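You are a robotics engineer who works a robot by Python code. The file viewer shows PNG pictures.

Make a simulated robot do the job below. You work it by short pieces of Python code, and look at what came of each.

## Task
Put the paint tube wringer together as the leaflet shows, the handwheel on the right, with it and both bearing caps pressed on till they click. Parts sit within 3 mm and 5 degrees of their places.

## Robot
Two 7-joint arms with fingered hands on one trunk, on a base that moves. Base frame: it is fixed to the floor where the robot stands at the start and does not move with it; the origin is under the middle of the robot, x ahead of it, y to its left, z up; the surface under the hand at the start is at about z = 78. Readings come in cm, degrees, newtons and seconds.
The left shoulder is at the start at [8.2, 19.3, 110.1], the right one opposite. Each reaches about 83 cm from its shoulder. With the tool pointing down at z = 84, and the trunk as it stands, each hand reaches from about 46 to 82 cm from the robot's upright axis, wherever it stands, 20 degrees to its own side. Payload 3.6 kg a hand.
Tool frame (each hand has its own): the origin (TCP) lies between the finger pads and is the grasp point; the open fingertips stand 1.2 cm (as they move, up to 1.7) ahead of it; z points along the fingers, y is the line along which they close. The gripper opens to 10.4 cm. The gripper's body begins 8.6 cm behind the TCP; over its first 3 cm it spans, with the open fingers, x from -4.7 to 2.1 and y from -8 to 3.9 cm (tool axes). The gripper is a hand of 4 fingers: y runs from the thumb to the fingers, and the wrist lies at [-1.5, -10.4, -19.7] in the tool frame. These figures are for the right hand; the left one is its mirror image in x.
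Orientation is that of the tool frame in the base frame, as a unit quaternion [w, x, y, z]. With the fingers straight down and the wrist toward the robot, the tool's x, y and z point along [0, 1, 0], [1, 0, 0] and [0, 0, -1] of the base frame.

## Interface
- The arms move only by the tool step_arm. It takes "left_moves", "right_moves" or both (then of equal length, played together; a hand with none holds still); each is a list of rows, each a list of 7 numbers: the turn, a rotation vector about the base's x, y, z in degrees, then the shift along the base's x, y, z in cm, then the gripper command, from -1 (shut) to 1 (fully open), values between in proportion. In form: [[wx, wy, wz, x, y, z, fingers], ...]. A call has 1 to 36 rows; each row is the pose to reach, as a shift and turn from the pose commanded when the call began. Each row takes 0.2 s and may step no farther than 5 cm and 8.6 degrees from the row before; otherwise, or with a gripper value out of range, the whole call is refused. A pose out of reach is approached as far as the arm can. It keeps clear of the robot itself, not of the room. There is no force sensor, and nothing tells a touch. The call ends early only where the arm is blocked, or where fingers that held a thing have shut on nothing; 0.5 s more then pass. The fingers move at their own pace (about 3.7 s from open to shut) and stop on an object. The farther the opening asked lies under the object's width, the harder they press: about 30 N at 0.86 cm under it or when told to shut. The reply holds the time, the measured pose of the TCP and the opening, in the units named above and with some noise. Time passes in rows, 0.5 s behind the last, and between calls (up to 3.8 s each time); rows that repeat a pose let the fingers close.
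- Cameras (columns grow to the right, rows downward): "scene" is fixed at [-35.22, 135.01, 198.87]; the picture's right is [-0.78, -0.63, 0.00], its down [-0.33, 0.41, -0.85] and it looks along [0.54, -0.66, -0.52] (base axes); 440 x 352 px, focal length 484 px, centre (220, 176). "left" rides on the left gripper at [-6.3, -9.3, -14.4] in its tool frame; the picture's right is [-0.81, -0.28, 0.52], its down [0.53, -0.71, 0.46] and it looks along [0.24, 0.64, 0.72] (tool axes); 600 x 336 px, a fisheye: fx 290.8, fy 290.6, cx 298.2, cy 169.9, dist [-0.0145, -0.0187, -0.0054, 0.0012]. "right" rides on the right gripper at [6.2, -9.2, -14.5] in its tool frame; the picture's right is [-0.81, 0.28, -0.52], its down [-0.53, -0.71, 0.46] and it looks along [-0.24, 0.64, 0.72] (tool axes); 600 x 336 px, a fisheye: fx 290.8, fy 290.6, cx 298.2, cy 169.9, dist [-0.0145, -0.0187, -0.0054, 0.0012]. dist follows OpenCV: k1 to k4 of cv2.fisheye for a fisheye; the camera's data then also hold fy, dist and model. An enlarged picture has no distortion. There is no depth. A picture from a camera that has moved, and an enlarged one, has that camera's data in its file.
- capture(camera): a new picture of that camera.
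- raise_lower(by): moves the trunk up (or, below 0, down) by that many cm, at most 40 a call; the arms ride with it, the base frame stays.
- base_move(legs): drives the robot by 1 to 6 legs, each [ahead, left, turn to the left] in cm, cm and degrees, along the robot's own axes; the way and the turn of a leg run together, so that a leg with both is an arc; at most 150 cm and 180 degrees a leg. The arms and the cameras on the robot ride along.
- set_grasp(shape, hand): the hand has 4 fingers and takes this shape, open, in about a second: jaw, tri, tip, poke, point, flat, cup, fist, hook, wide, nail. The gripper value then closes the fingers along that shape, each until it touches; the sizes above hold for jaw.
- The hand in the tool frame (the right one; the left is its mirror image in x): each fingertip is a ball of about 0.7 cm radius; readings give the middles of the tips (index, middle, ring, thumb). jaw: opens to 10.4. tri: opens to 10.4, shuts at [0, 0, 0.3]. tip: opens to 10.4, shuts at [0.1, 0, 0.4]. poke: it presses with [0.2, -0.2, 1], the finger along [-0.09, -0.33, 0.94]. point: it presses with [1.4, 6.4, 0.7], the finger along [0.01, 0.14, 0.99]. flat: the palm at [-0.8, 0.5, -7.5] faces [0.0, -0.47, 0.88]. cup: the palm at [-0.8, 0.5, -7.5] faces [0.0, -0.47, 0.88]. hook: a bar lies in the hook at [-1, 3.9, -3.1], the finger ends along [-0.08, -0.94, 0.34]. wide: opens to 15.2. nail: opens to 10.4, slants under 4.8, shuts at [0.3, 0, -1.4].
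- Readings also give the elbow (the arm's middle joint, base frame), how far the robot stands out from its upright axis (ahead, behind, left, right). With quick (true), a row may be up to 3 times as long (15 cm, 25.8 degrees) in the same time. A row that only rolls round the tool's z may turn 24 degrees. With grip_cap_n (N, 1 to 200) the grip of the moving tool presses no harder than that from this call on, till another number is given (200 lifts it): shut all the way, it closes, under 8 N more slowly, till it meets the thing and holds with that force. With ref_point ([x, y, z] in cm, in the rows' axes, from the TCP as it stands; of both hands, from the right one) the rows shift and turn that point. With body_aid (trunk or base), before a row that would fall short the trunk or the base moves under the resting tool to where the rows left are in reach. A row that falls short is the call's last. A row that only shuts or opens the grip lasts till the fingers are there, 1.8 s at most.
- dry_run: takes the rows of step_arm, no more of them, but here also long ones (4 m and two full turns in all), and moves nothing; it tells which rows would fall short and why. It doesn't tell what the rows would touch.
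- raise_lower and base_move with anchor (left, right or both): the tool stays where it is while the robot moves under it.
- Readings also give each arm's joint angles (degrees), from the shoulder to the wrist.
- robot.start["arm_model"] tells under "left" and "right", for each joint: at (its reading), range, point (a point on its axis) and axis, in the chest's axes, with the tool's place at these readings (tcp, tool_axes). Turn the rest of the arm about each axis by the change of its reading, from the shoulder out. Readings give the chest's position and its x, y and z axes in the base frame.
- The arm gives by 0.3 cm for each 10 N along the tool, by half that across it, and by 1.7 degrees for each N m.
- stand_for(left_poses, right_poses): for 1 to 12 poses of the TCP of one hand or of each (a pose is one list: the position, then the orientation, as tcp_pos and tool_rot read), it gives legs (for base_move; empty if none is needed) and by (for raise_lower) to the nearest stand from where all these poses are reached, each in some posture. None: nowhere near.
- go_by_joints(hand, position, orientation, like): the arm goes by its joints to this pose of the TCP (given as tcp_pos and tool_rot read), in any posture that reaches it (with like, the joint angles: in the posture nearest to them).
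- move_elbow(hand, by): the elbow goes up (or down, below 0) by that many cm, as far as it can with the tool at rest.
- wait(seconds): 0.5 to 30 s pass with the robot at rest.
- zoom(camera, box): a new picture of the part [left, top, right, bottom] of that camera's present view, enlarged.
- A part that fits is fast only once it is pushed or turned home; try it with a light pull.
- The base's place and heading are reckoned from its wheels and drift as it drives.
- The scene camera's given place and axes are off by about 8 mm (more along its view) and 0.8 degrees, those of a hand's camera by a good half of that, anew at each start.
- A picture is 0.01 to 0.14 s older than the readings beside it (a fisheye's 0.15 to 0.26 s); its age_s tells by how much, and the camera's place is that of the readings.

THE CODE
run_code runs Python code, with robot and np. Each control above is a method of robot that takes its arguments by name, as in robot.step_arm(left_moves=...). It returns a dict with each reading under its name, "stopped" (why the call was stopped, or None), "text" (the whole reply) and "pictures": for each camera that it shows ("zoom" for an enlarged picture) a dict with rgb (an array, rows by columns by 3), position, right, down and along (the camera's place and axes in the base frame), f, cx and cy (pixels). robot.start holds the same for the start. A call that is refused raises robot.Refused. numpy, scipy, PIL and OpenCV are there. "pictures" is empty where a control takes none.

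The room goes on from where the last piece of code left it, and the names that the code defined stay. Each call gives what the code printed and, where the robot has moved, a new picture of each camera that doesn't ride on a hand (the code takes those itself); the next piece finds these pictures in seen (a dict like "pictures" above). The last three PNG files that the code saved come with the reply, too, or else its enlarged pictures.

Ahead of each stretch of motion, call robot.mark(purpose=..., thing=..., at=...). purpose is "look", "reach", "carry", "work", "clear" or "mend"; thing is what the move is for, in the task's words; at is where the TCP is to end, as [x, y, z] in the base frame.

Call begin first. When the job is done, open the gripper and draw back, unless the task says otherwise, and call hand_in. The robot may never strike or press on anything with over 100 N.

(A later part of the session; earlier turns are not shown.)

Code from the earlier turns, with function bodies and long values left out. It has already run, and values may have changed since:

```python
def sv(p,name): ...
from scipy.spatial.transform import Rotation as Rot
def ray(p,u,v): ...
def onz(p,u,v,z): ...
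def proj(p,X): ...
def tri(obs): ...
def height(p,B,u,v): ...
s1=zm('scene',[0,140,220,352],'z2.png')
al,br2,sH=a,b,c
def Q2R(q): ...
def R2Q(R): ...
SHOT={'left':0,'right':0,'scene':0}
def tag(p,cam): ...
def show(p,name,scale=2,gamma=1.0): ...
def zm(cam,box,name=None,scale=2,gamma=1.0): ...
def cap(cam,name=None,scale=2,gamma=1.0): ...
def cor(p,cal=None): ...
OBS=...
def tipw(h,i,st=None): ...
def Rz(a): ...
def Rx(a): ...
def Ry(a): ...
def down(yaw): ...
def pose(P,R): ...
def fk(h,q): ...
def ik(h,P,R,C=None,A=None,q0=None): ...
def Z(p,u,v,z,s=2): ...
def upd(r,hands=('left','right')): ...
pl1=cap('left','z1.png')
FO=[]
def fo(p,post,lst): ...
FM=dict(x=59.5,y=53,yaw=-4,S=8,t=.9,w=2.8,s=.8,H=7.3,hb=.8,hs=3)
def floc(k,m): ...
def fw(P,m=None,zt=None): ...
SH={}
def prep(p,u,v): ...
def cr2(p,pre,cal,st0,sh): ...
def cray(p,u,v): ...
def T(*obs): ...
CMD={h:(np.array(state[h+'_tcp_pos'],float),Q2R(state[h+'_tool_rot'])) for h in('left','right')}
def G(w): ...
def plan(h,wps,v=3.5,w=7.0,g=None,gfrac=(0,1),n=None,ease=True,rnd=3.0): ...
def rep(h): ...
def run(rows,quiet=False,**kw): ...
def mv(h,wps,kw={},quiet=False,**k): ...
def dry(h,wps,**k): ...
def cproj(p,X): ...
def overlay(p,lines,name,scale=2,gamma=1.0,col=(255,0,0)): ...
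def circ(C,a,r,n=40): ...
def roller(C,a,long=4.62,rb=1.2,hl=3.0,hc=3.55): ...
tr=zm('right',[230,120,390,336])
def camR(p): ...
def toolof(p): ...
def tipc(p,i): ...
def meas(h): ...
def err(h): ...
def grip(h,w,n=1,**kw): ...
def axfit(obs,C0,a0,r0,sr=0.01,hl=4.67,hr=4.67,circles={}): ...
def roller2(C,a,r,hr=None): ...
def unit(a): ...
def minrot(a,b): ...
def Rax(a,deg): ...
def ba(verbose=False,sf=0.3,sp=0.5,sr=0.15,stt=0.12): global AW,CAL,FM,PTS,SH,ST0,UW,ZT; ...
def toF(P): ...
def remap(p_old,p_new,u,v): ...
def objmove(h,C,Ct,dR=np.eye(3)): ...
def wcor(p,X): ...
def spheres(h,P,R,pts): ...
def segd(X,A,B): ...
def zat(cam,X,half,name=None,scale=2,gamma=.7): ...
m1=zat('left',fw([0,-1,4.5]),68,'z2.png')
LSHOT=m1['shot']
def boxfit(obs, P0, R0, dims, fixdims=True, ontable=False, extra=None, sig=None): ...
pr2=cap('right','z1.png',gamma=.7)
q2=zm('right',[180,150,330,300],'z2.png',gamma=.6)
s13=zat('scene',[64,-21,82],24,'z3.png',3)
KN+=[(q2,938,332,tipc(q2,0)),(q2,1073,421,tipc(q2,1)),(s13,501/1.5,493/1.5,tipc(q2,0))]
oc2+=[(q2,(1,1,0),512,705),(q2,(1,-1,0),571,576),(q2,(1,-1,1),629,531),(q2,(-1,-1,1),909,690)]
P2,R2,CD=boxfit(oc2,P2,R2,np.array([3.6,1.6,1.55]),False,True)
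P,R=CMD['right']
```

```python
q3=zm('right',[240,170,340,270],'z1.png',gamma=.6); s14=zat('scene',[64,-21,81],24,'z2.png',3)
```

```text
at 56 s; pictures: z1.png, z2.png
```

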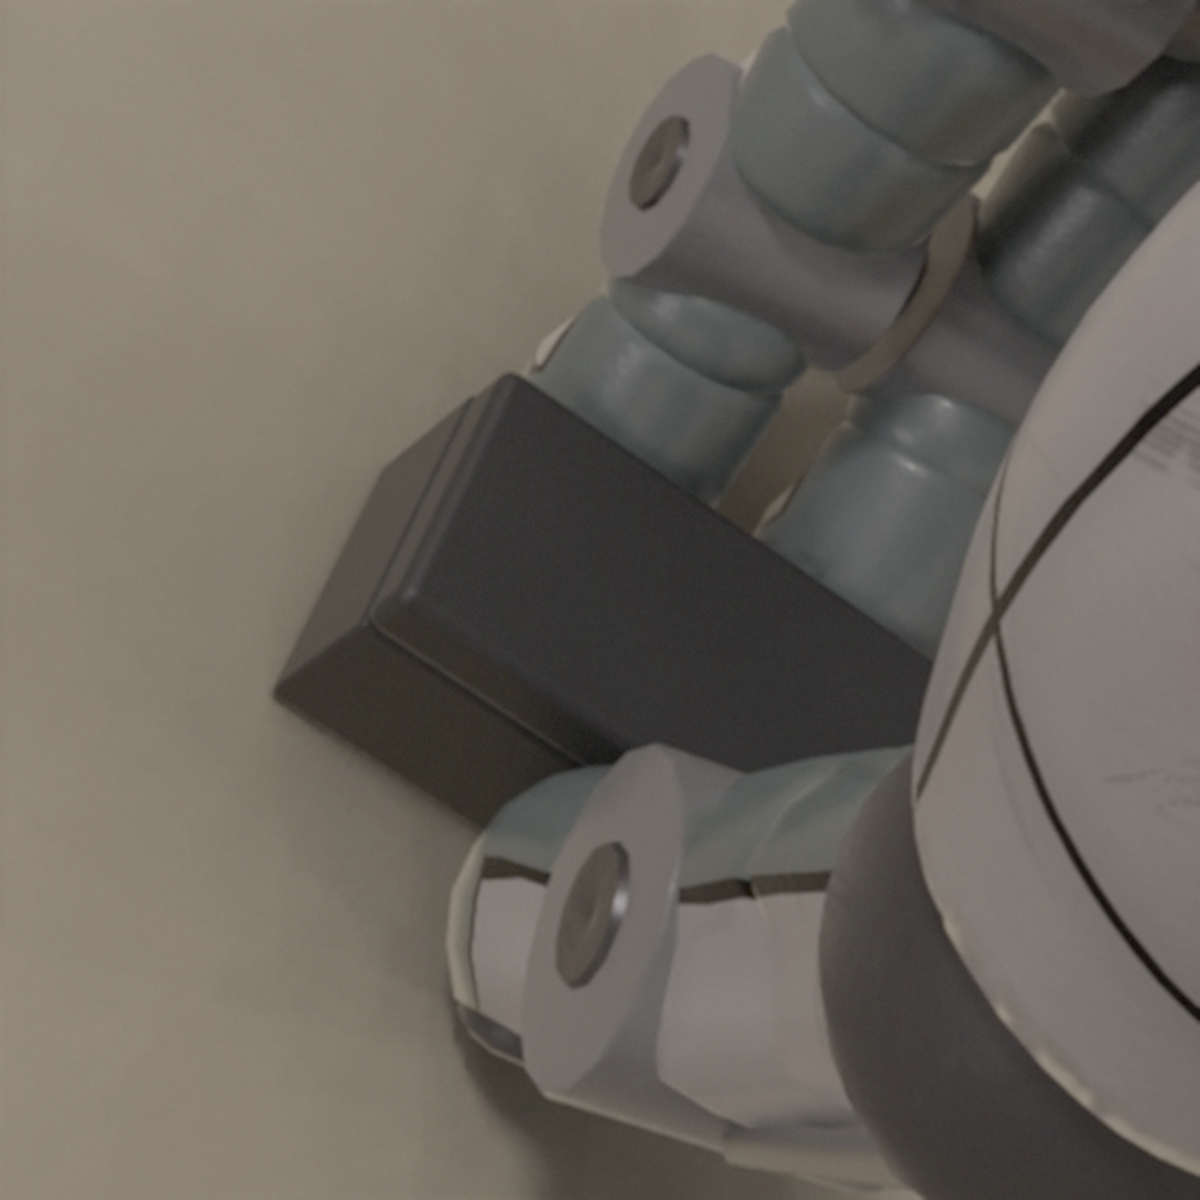

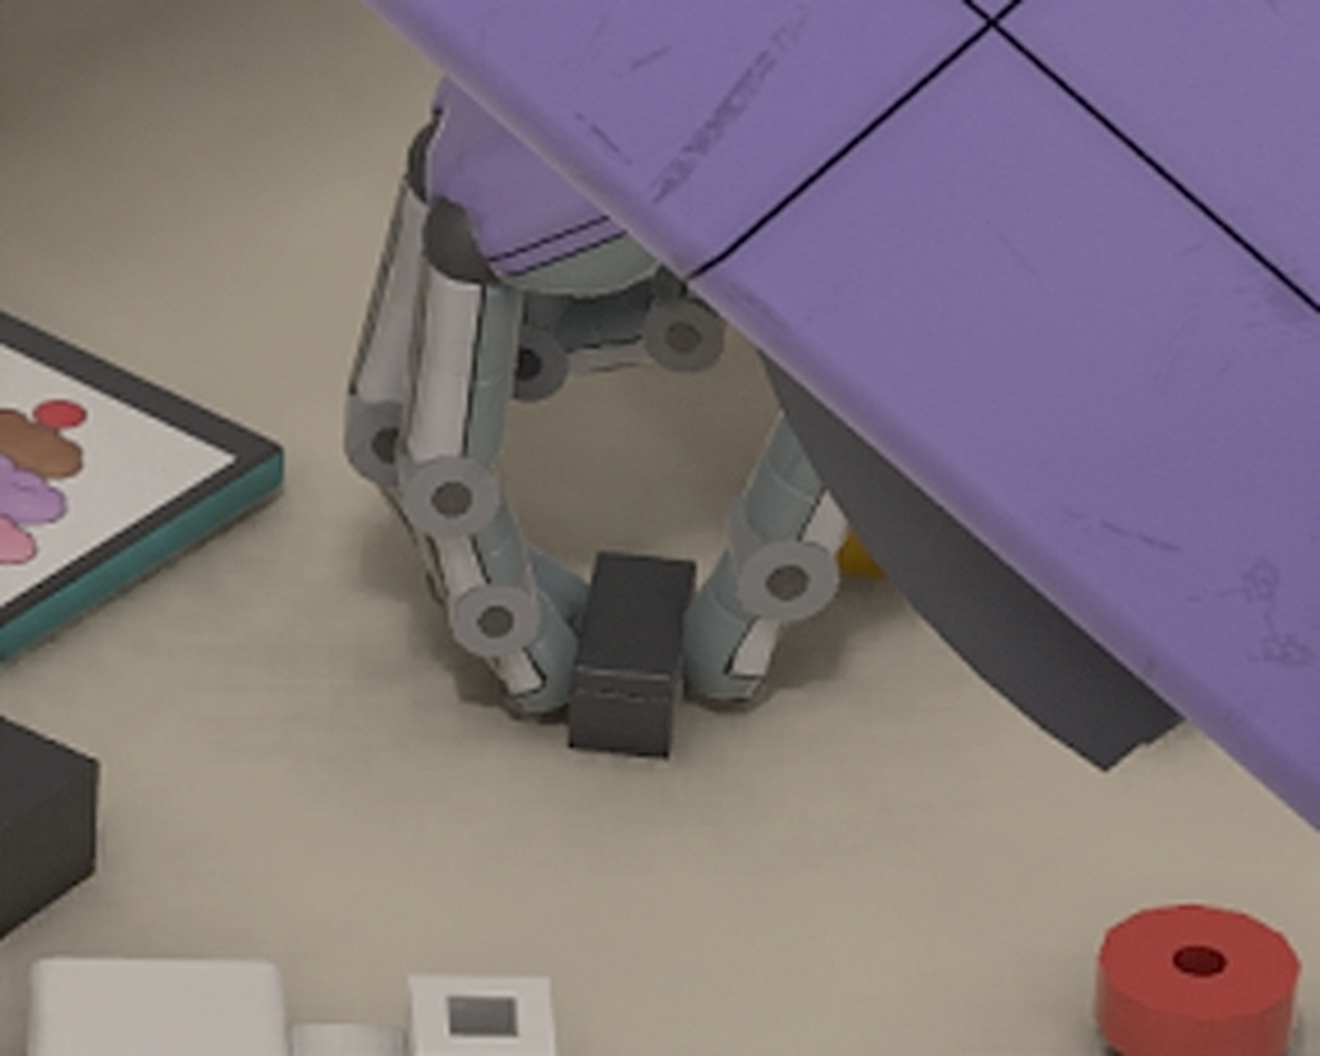

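```python
SH[q3['shot']]=SH[q2['shot']]
oc3=[(q3,(1,1,0),273,693),(q3,(1,-1,0),382,468),(q3,(1,-1,1),511,369),(q3,(None,-1,1),930,657),(q3,(None,1,0),478,829),(s14,(1,-1,0),569/1.5,747/1.5),(s14,(1,1,0),670/1.5,757/1.5),(s14,(-1,-1,1),597/1.5,551/1.5),(s14,(-1,1,1),696/1.5,562/1.5)]
Pc,Rc,_=boxfit(oc3,P2,R2,CD,True,True)
P,R=meas('right'); capT=(R.T@(Pc-P),R.T@Rc); print(capT[0],Rot.from_matrix(capT[1]).as_euler('ZYX',degrees=True))
def capgoal(v,z,capT):
    Rg=Rz(FM['yaw']+180); Rt=Rg@capT[1].T; return fw([0,v,z])-Rt@capT[0],Rt
Pg,Rg=capgoal(4.2,8.7,capT); print(Pg)
P,R=CMD['right']
w=[(P+[0,0,7.5],R),([61,20,90],down(65)),(Pg+[0,0,3],Rg),(Pg,Rg)]
x=plan('right',w,v=3.8,rnd=4)
def simik(h,x,step=2):
    P,R=CMD[h]; q=None
    for i,r_ in enumerate(x):
        q,e,pts=ik(h,P+r_[3:6],Rot.from_rotvec(r_[:3],degrees=True).as_matrix()@R,q0=q)
        if i%step==0 or i==len(x)-1: print(i,(P+r_[3:6]).round(1),round(e,2),q.round(0),'elb',pts[3].round(0),'w',pts[5].round(0),pts[6].round(0))
simik('right',x); dry('right',w,v=3.8,rnd=4)
```

```text
cost 2.6 P [ 64.1  -20.61  77.91] zyx [118.86  -0.01   0.  ] dims [3.62 1.64 1.54] sd [0.01 0.01 0.02] [0.06 0.06 0.26]
[ 0.04 -0.13  1.34] [   3.5    -0.22 -179.87]
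[60.75 59.6  87.98]
0 [ 64.  -20.5  80.5] 0.0 [ 22.  55.  37.  85.  77. -79. -42.] elb [ 29. -20.  94.] w [ 56. -27. 100.] [ 59. -26.  96.]
2 [ 63.9 -19.2  86.2] 0.0 [ 22.  59.  40.  91.  79. -85. -35.] elb [ 30. -21.  96.] w [ 56. -26. 106.] [ 59. -24. 102.]
4 [ 63.4 -12.   87.5] 0.0 [ 23.  59.  35. 102.  80. -85. -28.] elb [ 30. -21.  95.] w [ 56. -20. 107.] [ 59. -18. 103.]
6 [62.8 -4.6 88. ] 0.0 [ 28.  60.  26. 111.  80. -83. -21.] elb [ 31. -20.  96.] w [ 57. -13. 108.] [ 59. -11. 103.]
8 [62.3  2.7 88.6] 0.0 [ 39.  60.  11. 117.  79. -82. -13.] elb [ 34. -19.  96.] w [ 57.  -6. 108.] [ 59.  -4. 104.]
10 [61.7 10.1 89.2] 0.0 [ 55.  54.  -5. 120.  74. -86.  -8.] elb [ 39. -16.  94.] w [ 57.   0. 109.] [ 59.   3. 105.]
12 [61.2 17.4 89.8] 0.0 [ 66.  45. -17. 120.  69. -91.  -5.] elb [ 43. -11.  93.] w [ 58.   7. 110.] [ 59.  10. 105.]
14 [61.  24.8 90.1] 0.0 [ 75.  35. -26. 116.  64. -93.  -3.] elb [46. -5. 92.] w [ 58.  15. 110.] [ 60.  18. 105.]
16 [60.9 32.2 90.3] 0.0 [ 81.  24. -34. 109.  60. -93.  -3.] elb [48.  1. 93.] w [ 59.  22. 110.] [ 60.  25. 106.]
18 [60.9 39.6 90.5] 0.0 [ 87.  14. -40.  98.  57. -91.  -6.] elb [50.  7. 94.] w [ 60.  29. 110.] [ 61.  32. 106.]
20 [60.8 46.9 90.7] 0.0 [ 93.   3. -44.  83.  56. -87. -11.] elb [50. 14. 96.] w [ 61.  36. 110.] [ 61.  40. 106.]
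22 [60.8 54.3 90.8] 0.0 [ 99.  -9. -46.  63.  56. -81. -19.] elb [ 49.  20. 100.] w [ 62.  44. 111.] [ 62.  47. 106.]
24 [60.8 59.6 89.2] 0.0 [106. -20. -45.  39.  58. -72. -31.] elb [ 47.  25. 104.] w [ 62.  49. 109.] [ 62.  52. 105.]
25 [60.8 59.6 88. ] 0.0 [105. -20. -46.  38.  57. -71. -31.] elb [ 46.  25. 103.] w [ 62.  49. 108.] [ 62.  52. 103.]
26 every row is in reach
right fingertips at the last pose, as now bent (base frame): [[60.0, 60.8, 87.5], [61.7, 60.7, 87.5], [63.3, 58.8, 94.1], [60.8, 58.0, 87.6]]
at 56 s; pictures: scene
```

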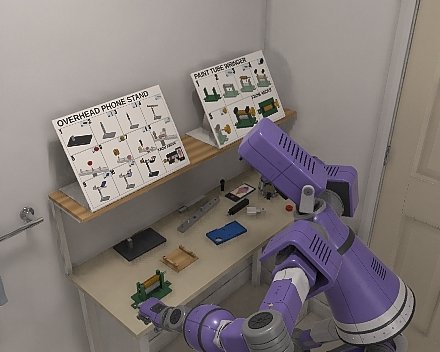

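```python
sc=T((pl1,516,31),(s1,274,262)); print('shelf corner',sc)
assert sc[0][0]>72
robot.mark(purpose='carry',thing='first bearing cap',at=(Pg-[0,0,2]).round(1).tolist())
run({'right':x}); print(err('right'))
```

```text
shelf corner (array([ 73.03,  68.97, 111.94]), [0.06, 0.06])
right tcp [60.76 59.39 88.  ] dP [ 0.01 -0.21  0.02] dR [-0.14  0.02  0.  ] w 1.2 q [109.9, -16.0, -63.4, 38.9, 75.5, -65.2, -28.0] elbow [47.89, 23.94, 104.99] t 61.4 chest [16.2, 24.11, 111.28]
  tips [[0.84, 1.25, 0.45], [-0.85, 1.16, 0.38], [-2.5, -0.39, -6.56], [-0.12, -1.51, 0.32]]
(array([ 0.04, -0.18,  0.03]), array([-0.15,  0.04,  0.02]))
at 61 s; pictures: scene
```

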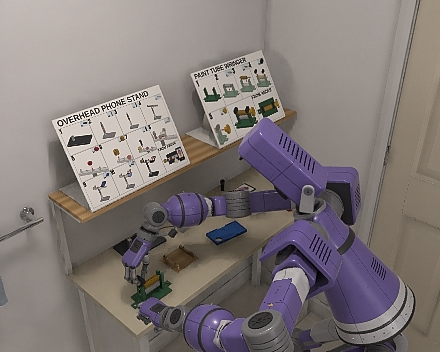

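```python
SHOT['left']=LSHOT[1]
q4=zm('right',[215,180,345,310],'z1.png',gamma=.6); m2=zat('left',fw([0,4.2,8.3]),32,'z2.png',gamma=.6); s15=zat('scene',fw([0,3.5,8]),18,'z3.png',3,gamma=.6); print(m2['position'],m1['position'])
```

```text
[30.8  63.72 96.98] [30.77 63.74 96.97]
at 61 s; pictures: z1.png, z2.png, z3.png
```

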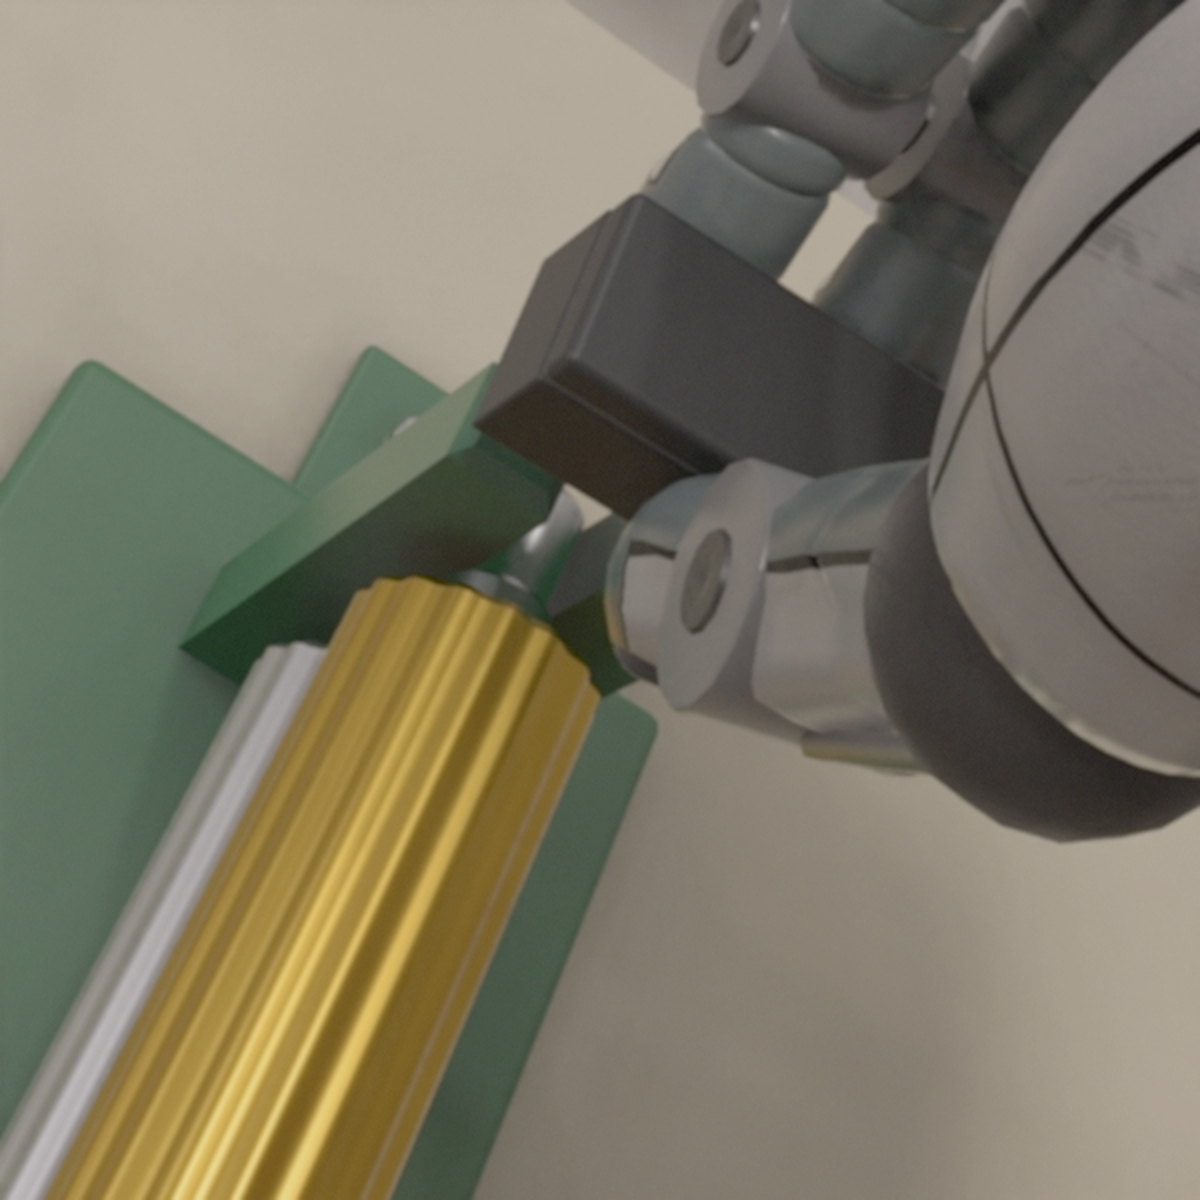

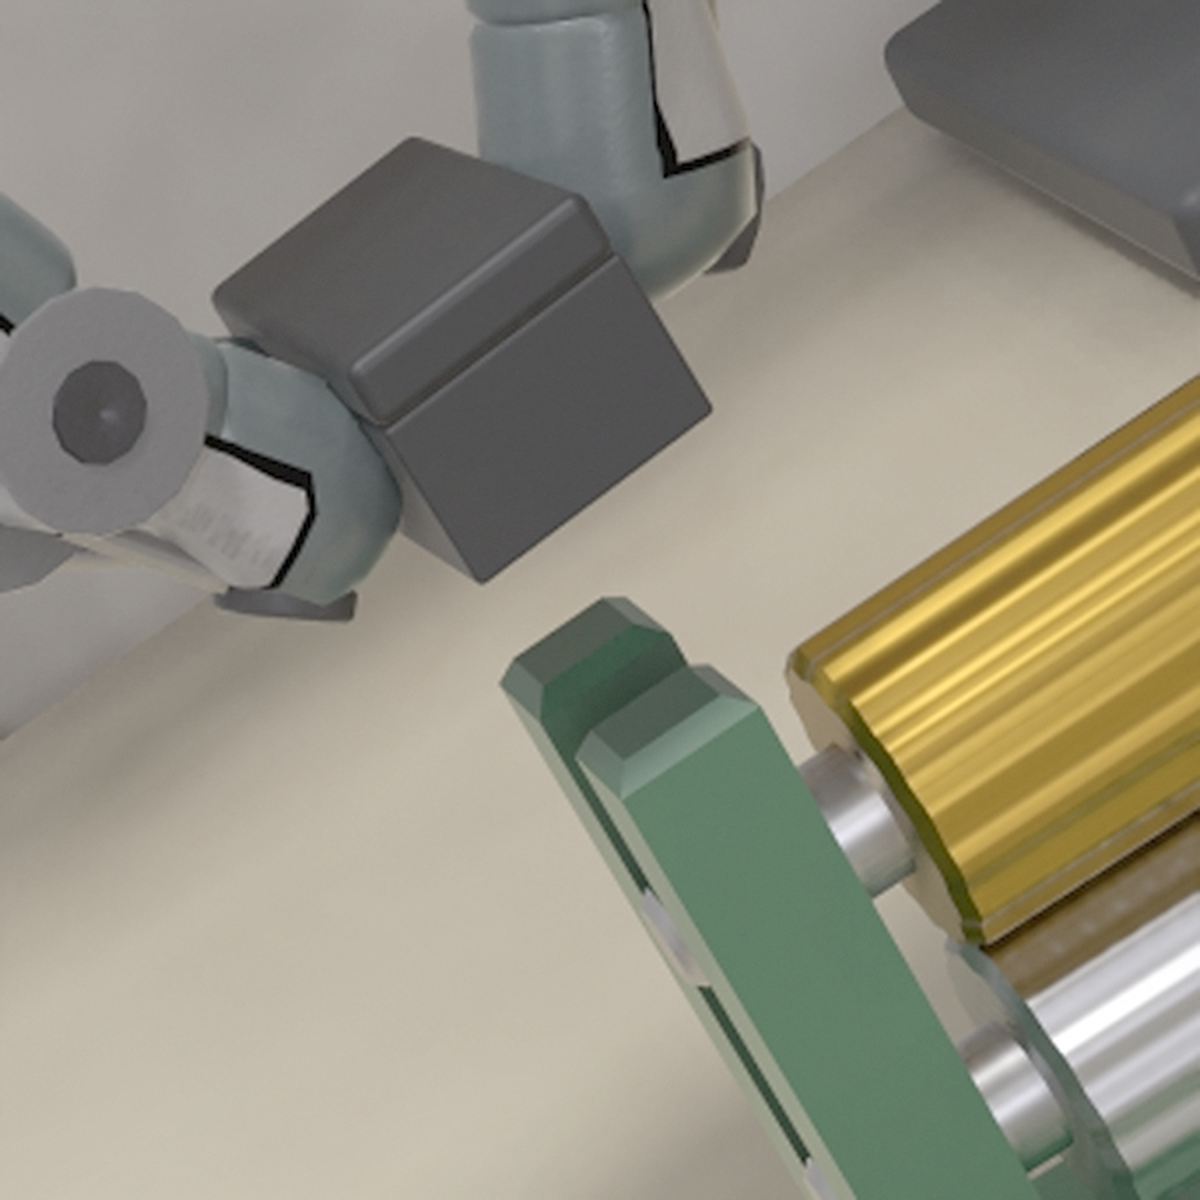

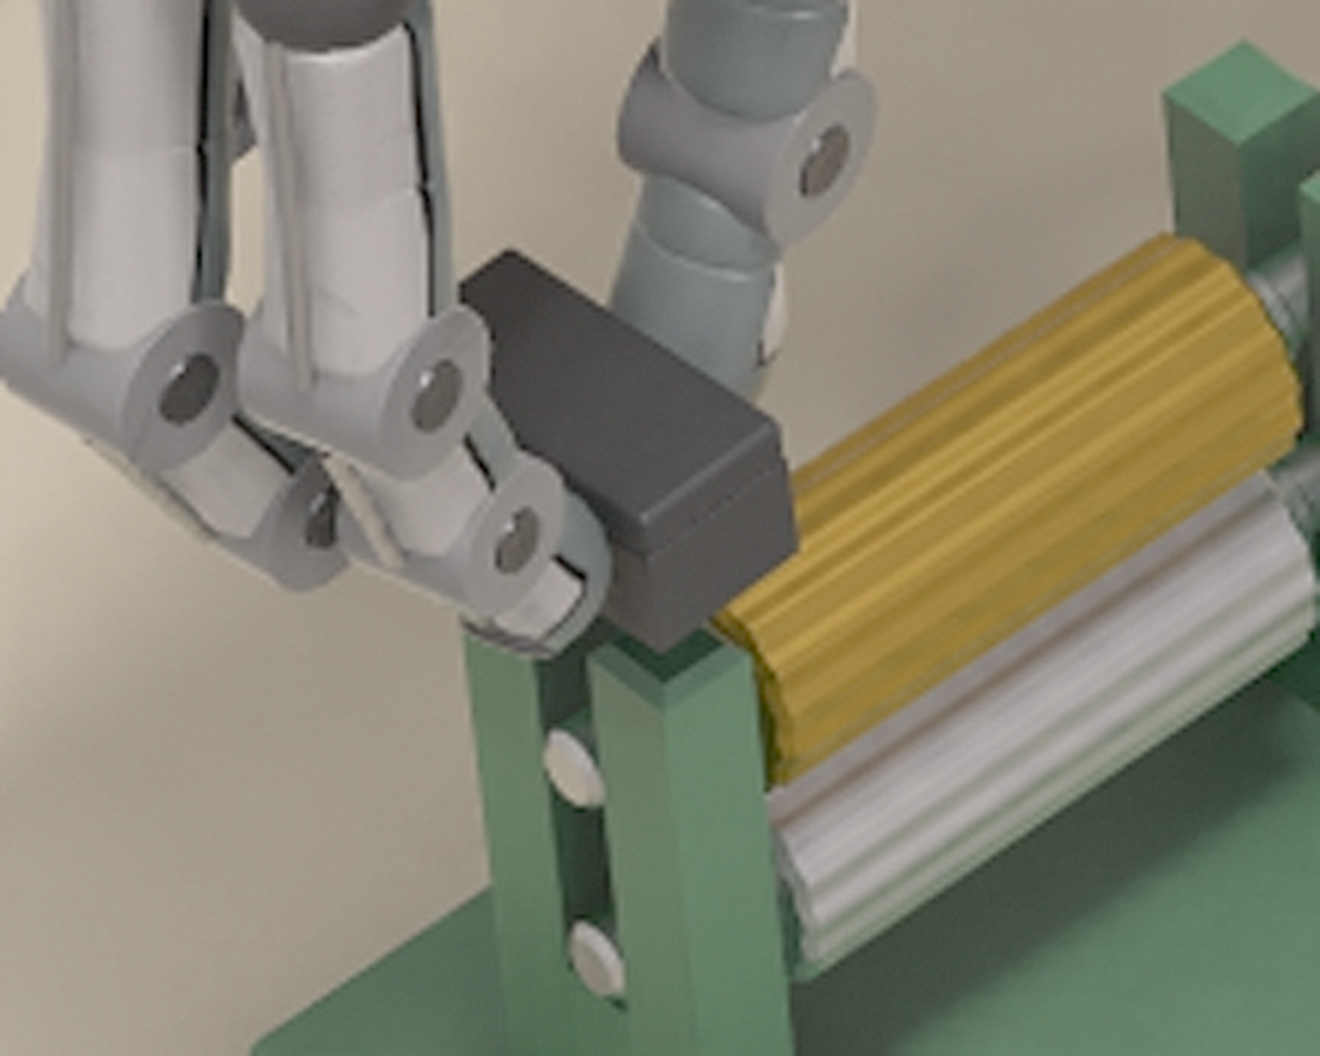

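```python
def local(p,fr,pts,scale=2):
    d=np.array([cproj(p,fw(floc(k,FM)))[0]*scale-[u,v] for k,u,v in fr]); m=d.mean(0); print(p['cam'],'offset',m,'spread',np.abs(d-m).max().round(1))
    return [(p,k,(u+m[0])*2/scale,(v+m[1])*2/scale) for k,u,v in pts]
fo(q4,1,[(-2,-1,'H',452,453),(-2,1,'H',489,369),(-1,-1,'H',546,517),(-2,-1,'hb',180,647),(-2,1,'hb',219,571)])
ba(); print(SH[q4['shot']])
o_l=local(m2,[((1,-2,1,'H'),625,798),((1,-2,-1,'H'),761,704),((1,2,1,'H'),499,683),((1,1,1,'H'),541,722),((1,-1,1,'H'),577,757),((1,1,-1,'H'),671,633)],[((1,-1,0),482,585),((1,1,0),714,409),((1,1,1),580,190),((-1,1,1),410,134),((-1,-1,1),208,296),((1,-1,1),353,370)])
o_s=local(s15,[((1,-2,1,'H'),665,712),((1,-2,-1,'H'),750,655),((1,-1,1,'H'),589,659)],[((1,-1,0),660,653),((1,1,0),799,549),((1,1,1),777,418),((-1,1,1),510,247),((1,-1,1),642,521)],3)
o_r=local(q4,[((1,-2,-1,'H'),452,453),((1,-2,1,'H'),489,369),((1,-1,-1,'H'),546,517)],[((1,1,0),474,425),((1,-1,0),542,262),((1,-1,1),640,191),((None,-1,1),944,392),((None,1,0),627,518)])
RG=Rz(FM['yaw']+180)
for o in(o_l+o_s,o_l+o_r,o_s+o_r,o_l+o_s+o_r):
    Pc,Rc,D=boxfit(o,fw([0,4.2,8.7]),RG,CD,False); print('   in frame',toF(Pc),Rot.from_matrix(Rc@RG.T).as_rotvec(degrees=True))
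CD=D
```

```text
res ('left', 0) c2 0.09
res ('left', 7) (-1, 1, -1, 'hs') 0.05
res ('right', 26) (1, -2, -1, 'H') 0.05
res ('right', 26) (1, -2, 1, 'H') 0.07
res ('right', 26) (1, -1, -1, 'H') 0.05
cost 131.3 814 {'scene': array([-0.54, -0.14,  0.47,  0.14, -0.16,  0.3 , -0.26]), 'left': array([-0.64, -0.44,  0.19,  0.95,  0.89,  0.45,  0.02]), 'right': array([-0.24, -0.1 , -0.15,  0.35, -0.18, -0.51,  0.05])} ZT 77.91 st0 [-0.2  -0.18 -0.  ] {'x': 60.51, 'y': 55.29, 'yaw': -3.41, 'S': 8.41, 't': 0.99, 'w': 2.99, 's': 0.86, 'H': 7.52, 'hb': 0.69, 'hs': 3.08}
[ 0.14  0.13 -0.04 -0.06  0.01  0.24]
left offset [-5.   38.71] spread 3.0
scene offset [ 0.63 -0.07] spread 3.1
right offset [0.27 0.64] spread 7.0
cost 613.4 P [60.28 59.5  87.36] zyx [179.11  -0.75   1.47] dims [3.55 1.59 1.56] sd [0.03 0.01 0.02] [0.35 0.33 0.27]
   in frame [-0.47  4.18  9.45] [-1.44  0.8   2.53]
cost 65.8 P [61.   59.26 87.18] zyx [178.55  -3.04   2.47] dims [4.31 1.62 1.55] sd [0.04 0.01 0.01] [0.33 0.26 0.2 ]
   in frame [0.25 3.99 9.27] [-2.34  3.14  2.02]
cost 33.0 P [60.71 59.57 86.66] zyx [179.31  -1.36   0.8 ] dims [3.47 1.64 1.57] sd [0.02 0.01 0.02] [0.68 0.44 0.35]
   in frame [-0.06  4.28  8.75] [-0.75  1.39  2.73]
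cost 865.0 P [60.66 59.34 87.16] zyx [178.83  -0.76   2.49] dims [3.59 1.58 1.6 ] sd [0.02 0.01 0.01] [0.32 0.23 0.19]
   in frame [-0.09  4.05  9.26] [-2.46  0.85  2.25]
at 61 s; pictures: none, as the robot has not moved
```

```python
def settle(t=0.5): upd(robot.wait(seconds=t))
settle(); rep('right')
q5=zm('right',[215,180,345,310],'z1.png',gamma=.6); m3=zat('left',fw([0,4.2,8.3]),32,'z2.png',gamma=.6); s16=zat('scene',fw([0,3.5,8]),18,'z3.png',3,gamma=.6)
```

```text
right tcp [60.75 59.4  88.03] dP [-0.   -0.2   0.05] dR [-0.02 -0.1  -0.11] w 1.22 q [109.9, -15.9, -63.4, 39.2, 75.4, -65.1, -27.9] elbow [47.55, 24.21, 104.86] t 61.9 chest [16.19, 24.12, 111.28]
  tips [[0.84, 1.25, 0.45], [-0.85, 1.16, 0.38], [-2.5, -0.39, -6.56], [-0.12, -1.51, 0.32]]
at 62 s; pictures: scene, z1.png, z2.png, z3.png
```

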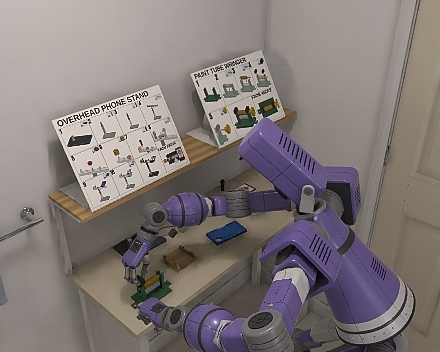

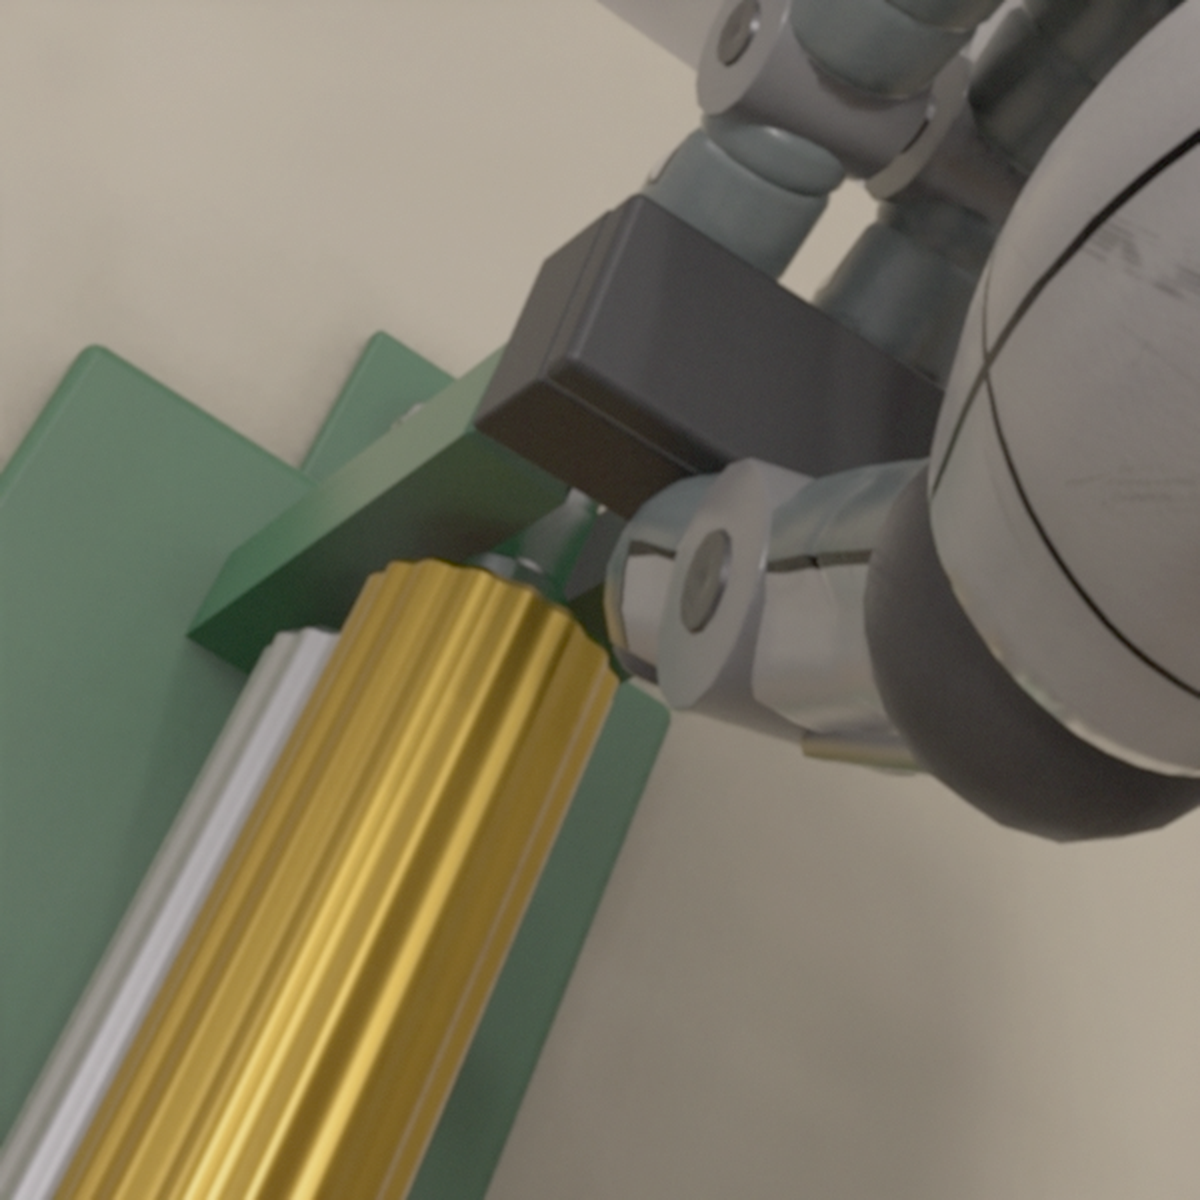

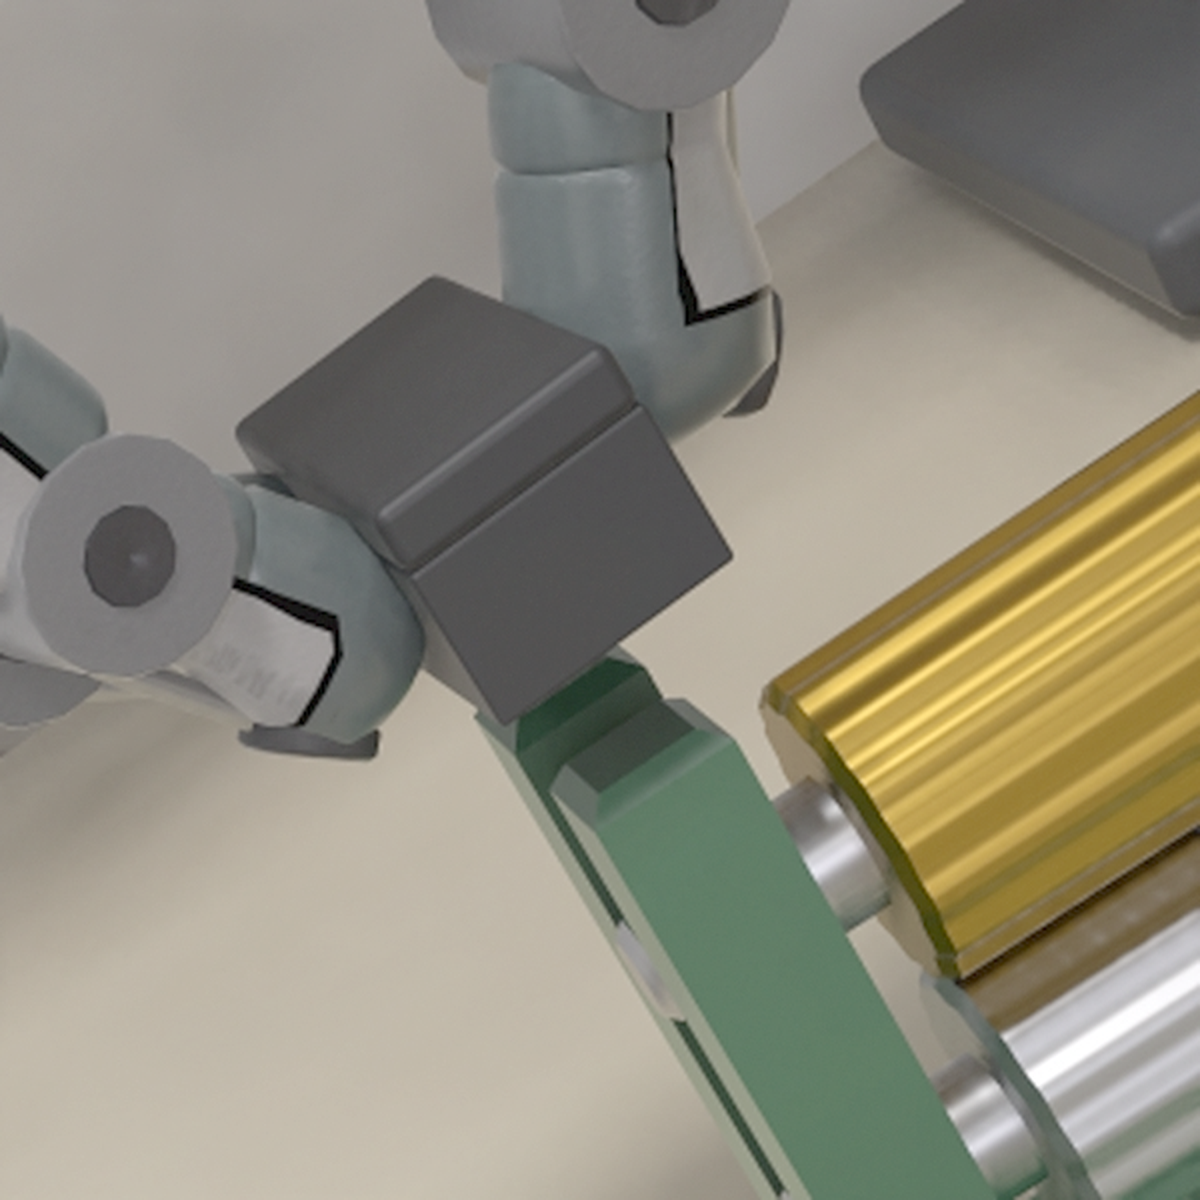

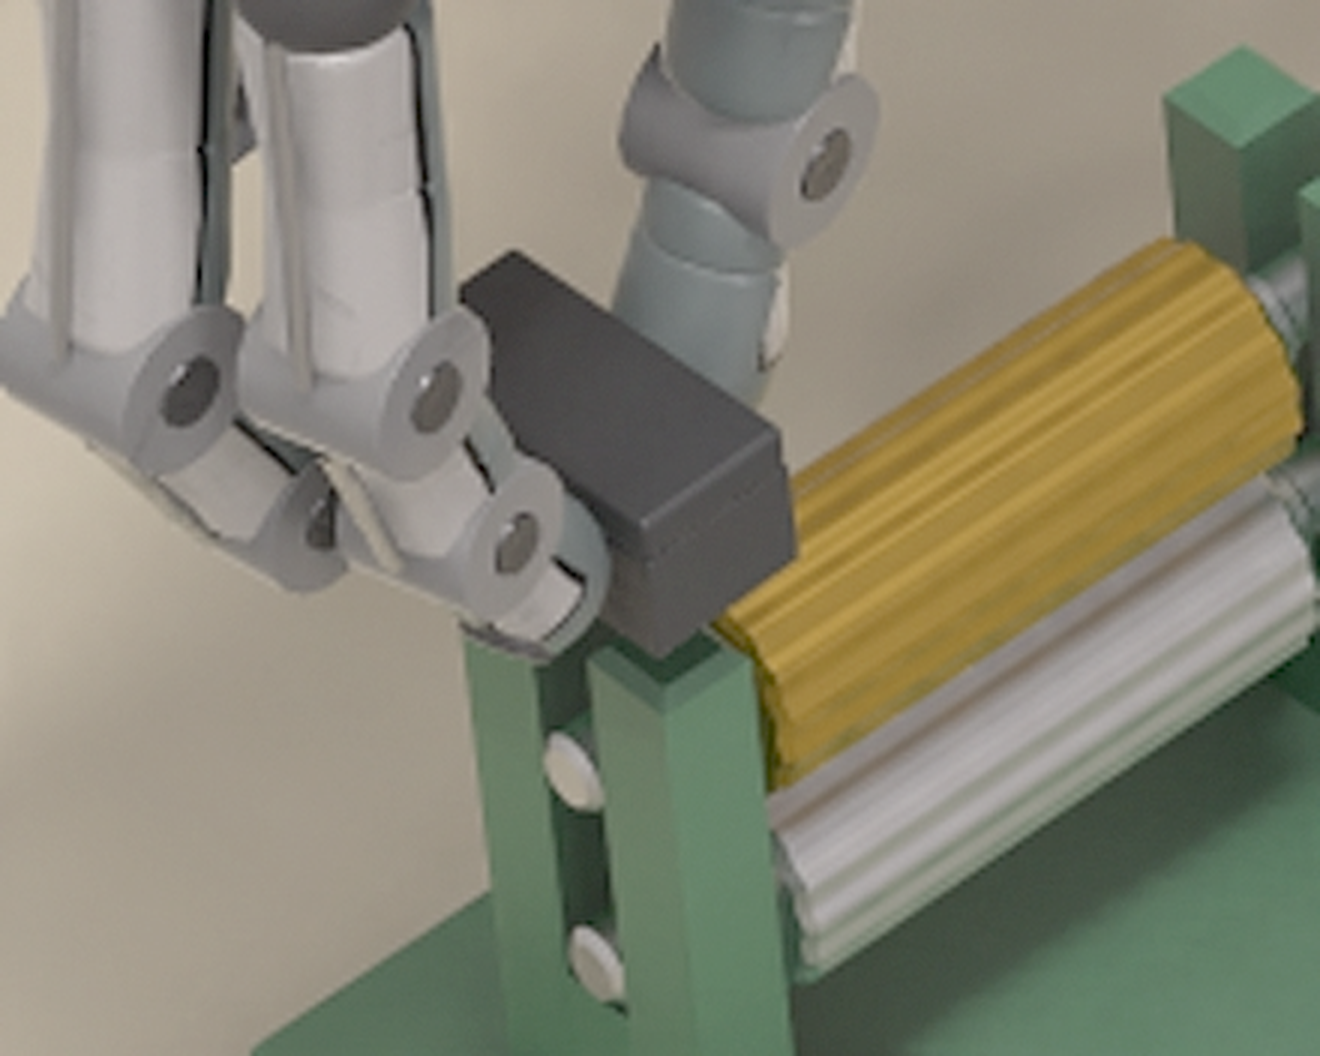

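```python
FO[:]=[o for o in FO if o[0] is not q4]
fo(q5,1,[(-2,-1,'hb',187,637),(-2,1,'hb',226,560),(-2,-1,'H',470,432)]); fo(m3,1,[(-2,1,'H',599,831),(-2,-1,'H',734,738)])
ba(stt=0.15); print(SH[q5['shot']],SH[m3['shot']])
o_l=local(m3,[((1,-2,1,'H'),599,831),((1,-2,-1,'H'),734,738),((1,2,1,'H'),473,715),((1,1,1,'H'),515,754),((1,-1,1,'H'),551,790),((1,1,-1,'H'),644,666)],[((1,-1,0),506,726),((1,1,0),735,556),((1,1,1),604,342),((-1,1,1),434,273),((-1,-1,1),232,431),((1,-1,1),381,518)])
o_s=local(s16,[((1,-2,1,'H'),665,715),((1,-2,-1,'H'),750,658),((1,-1,1,'H'),589,662)],[((1,-1,0),660,657),((1,1,0),798,554),((1,1,1),778,424),((-1,1,1),515,248),((1,-1,1),642,525)],3)
o_r=local(q5,[((1,-2,-1,'H'),470,432)],[((1,1,0),474,425),((1,-1,0),542,262),((1,-1,1),640,191),((None,-1,1),944,392),((None,1,0),627,518)])
RG=Rz(FM['yaw']+180); CD=np.array([3.6,1.62,1.55])
for o in(o_l+o_s,o_l+o_r,o_s+o_r,o_l+o_s+o_r):
    Pc,Rc,D=boxfit(o,fw([0,4.2,8.7]),RG,CD,True); print('   in frame',toF(Pc),Rot.from_matrix(Rc@RG.T).as_rotvec(degrees=True))
```

```text
res ('left', 0) c2 0.09
res ('left', 7) (-1, 1, -1, 'hs') 0.05
res ('right', 27) (1, -2, 1, 'hb') 0.06
cost 112.4 820 {'scene': array([-0.51, -0.15,  0.51, -0.15, -0.09,  0.57, -0.47]), 'left': array([-0.64, -0.42,  0.15,  0.93,  0.84,  0.38,  0.02]), 'right': array([-0.38, -0.12, -0.23,  0.29, -0.17, -0.34,  0.05])} ZT 77.98 st0 [-0.2  -0.18 -0.01] {'x': 60.48, 'y': 55.28, 'yaw': -3.37, 'S': 8.41, 't': 0.99, 'w': 2.99, 's': 0.85, 'H': 7.54, 'hb': 0.71, 'hs': 3.1}
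[ 0.22 -0.02 -0.01 -0.05 -0.02 -0.19] [ 0.01  0.01 -0.03 -0.05 -0.07 -0.05]
left offset [ 1.1  -0.28] spread 2.7
scene offset [0.48 0.72] spread 3.1
right offset [-2.04  2.95] spread 0.0
cost 6.1 P [60.79 59.39 86.56] zyx [179.28  -0.74   1.63] dims [3.6  1.62 1.55] sd [0.02 0.01 0.01] [0.35 0.22 0.21]
   in frame [0.06 4.13 8.58] [-1.6   0.8   2.66]
cost 42.4 P [60.74 59.36 86.55] zyx [179.14  -0.99   2.22] dims [3.6  1.62 1.55] sd [0.01 0.01 0.01] [0.33 0.2  0.2 ]
   in frame [0.02 4.09 8.57] [-2.18  1.07  2.53]
cost 17.3 P [60.74 59.35 86.5 ] zyx [178.81  -1.76   2.12] dims [3.6  1.62 1.55] sd [0.01 0.01 0.02] [0.66 0.42 0.35]
   in frame [0.02 4.08 8.52] [-2.04  1.85  2.22]
cost 49.3 P [60.75 59.37 86.55] zyx [179.06  -0.99   2.18] dims [3.6  1.62 1.55] sd [0.01 0.01 0.01] [0.32 0.19 0.19]
   in frame [0.03 4.1  8.57] [-2.14  1.08  2.45]
at 62 s; pictures: none, as the robot has not moved
```

```python
Pc=fw([0.04,4.11,8.57]); dR=Rot.from_rotvec([1.9,-1.0,-2.5],degrees=True).as_matrix()
mv('right',[objmove('right',Pc,fw([0,4.205,7.85]),dR)],v=0.4,quiet=True); settle(); rep('right')
m4=zat('left',fw([0,4.2,8.3]),32,'z2.png',gamma=.6); s17=zat('scene',fw([0,3.5,8]),18,'z3.png',3,gamma=.6)
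```

```text
right tcp [60.8  59.63 87.22] dP [ 0.1  -0.02 -0.04] dR [0.25 0.1  0.33] w 1.23 q [110.6, -11.8, -72.4, 45.5, 80.7, -58.4, -21.9] elbow [49.09, 22.34, 104.64] t 63.6 chest [16.19, 24.12, 111.26]
  tips [[0.84, 1.25, 0.45], [-0.85, 1.16, 0.38], [-2.5, -0.39, -6.56], [0.03, -1.45, 0.3]]
at 64 s; pictures: scene, z2.png, z3.png
```

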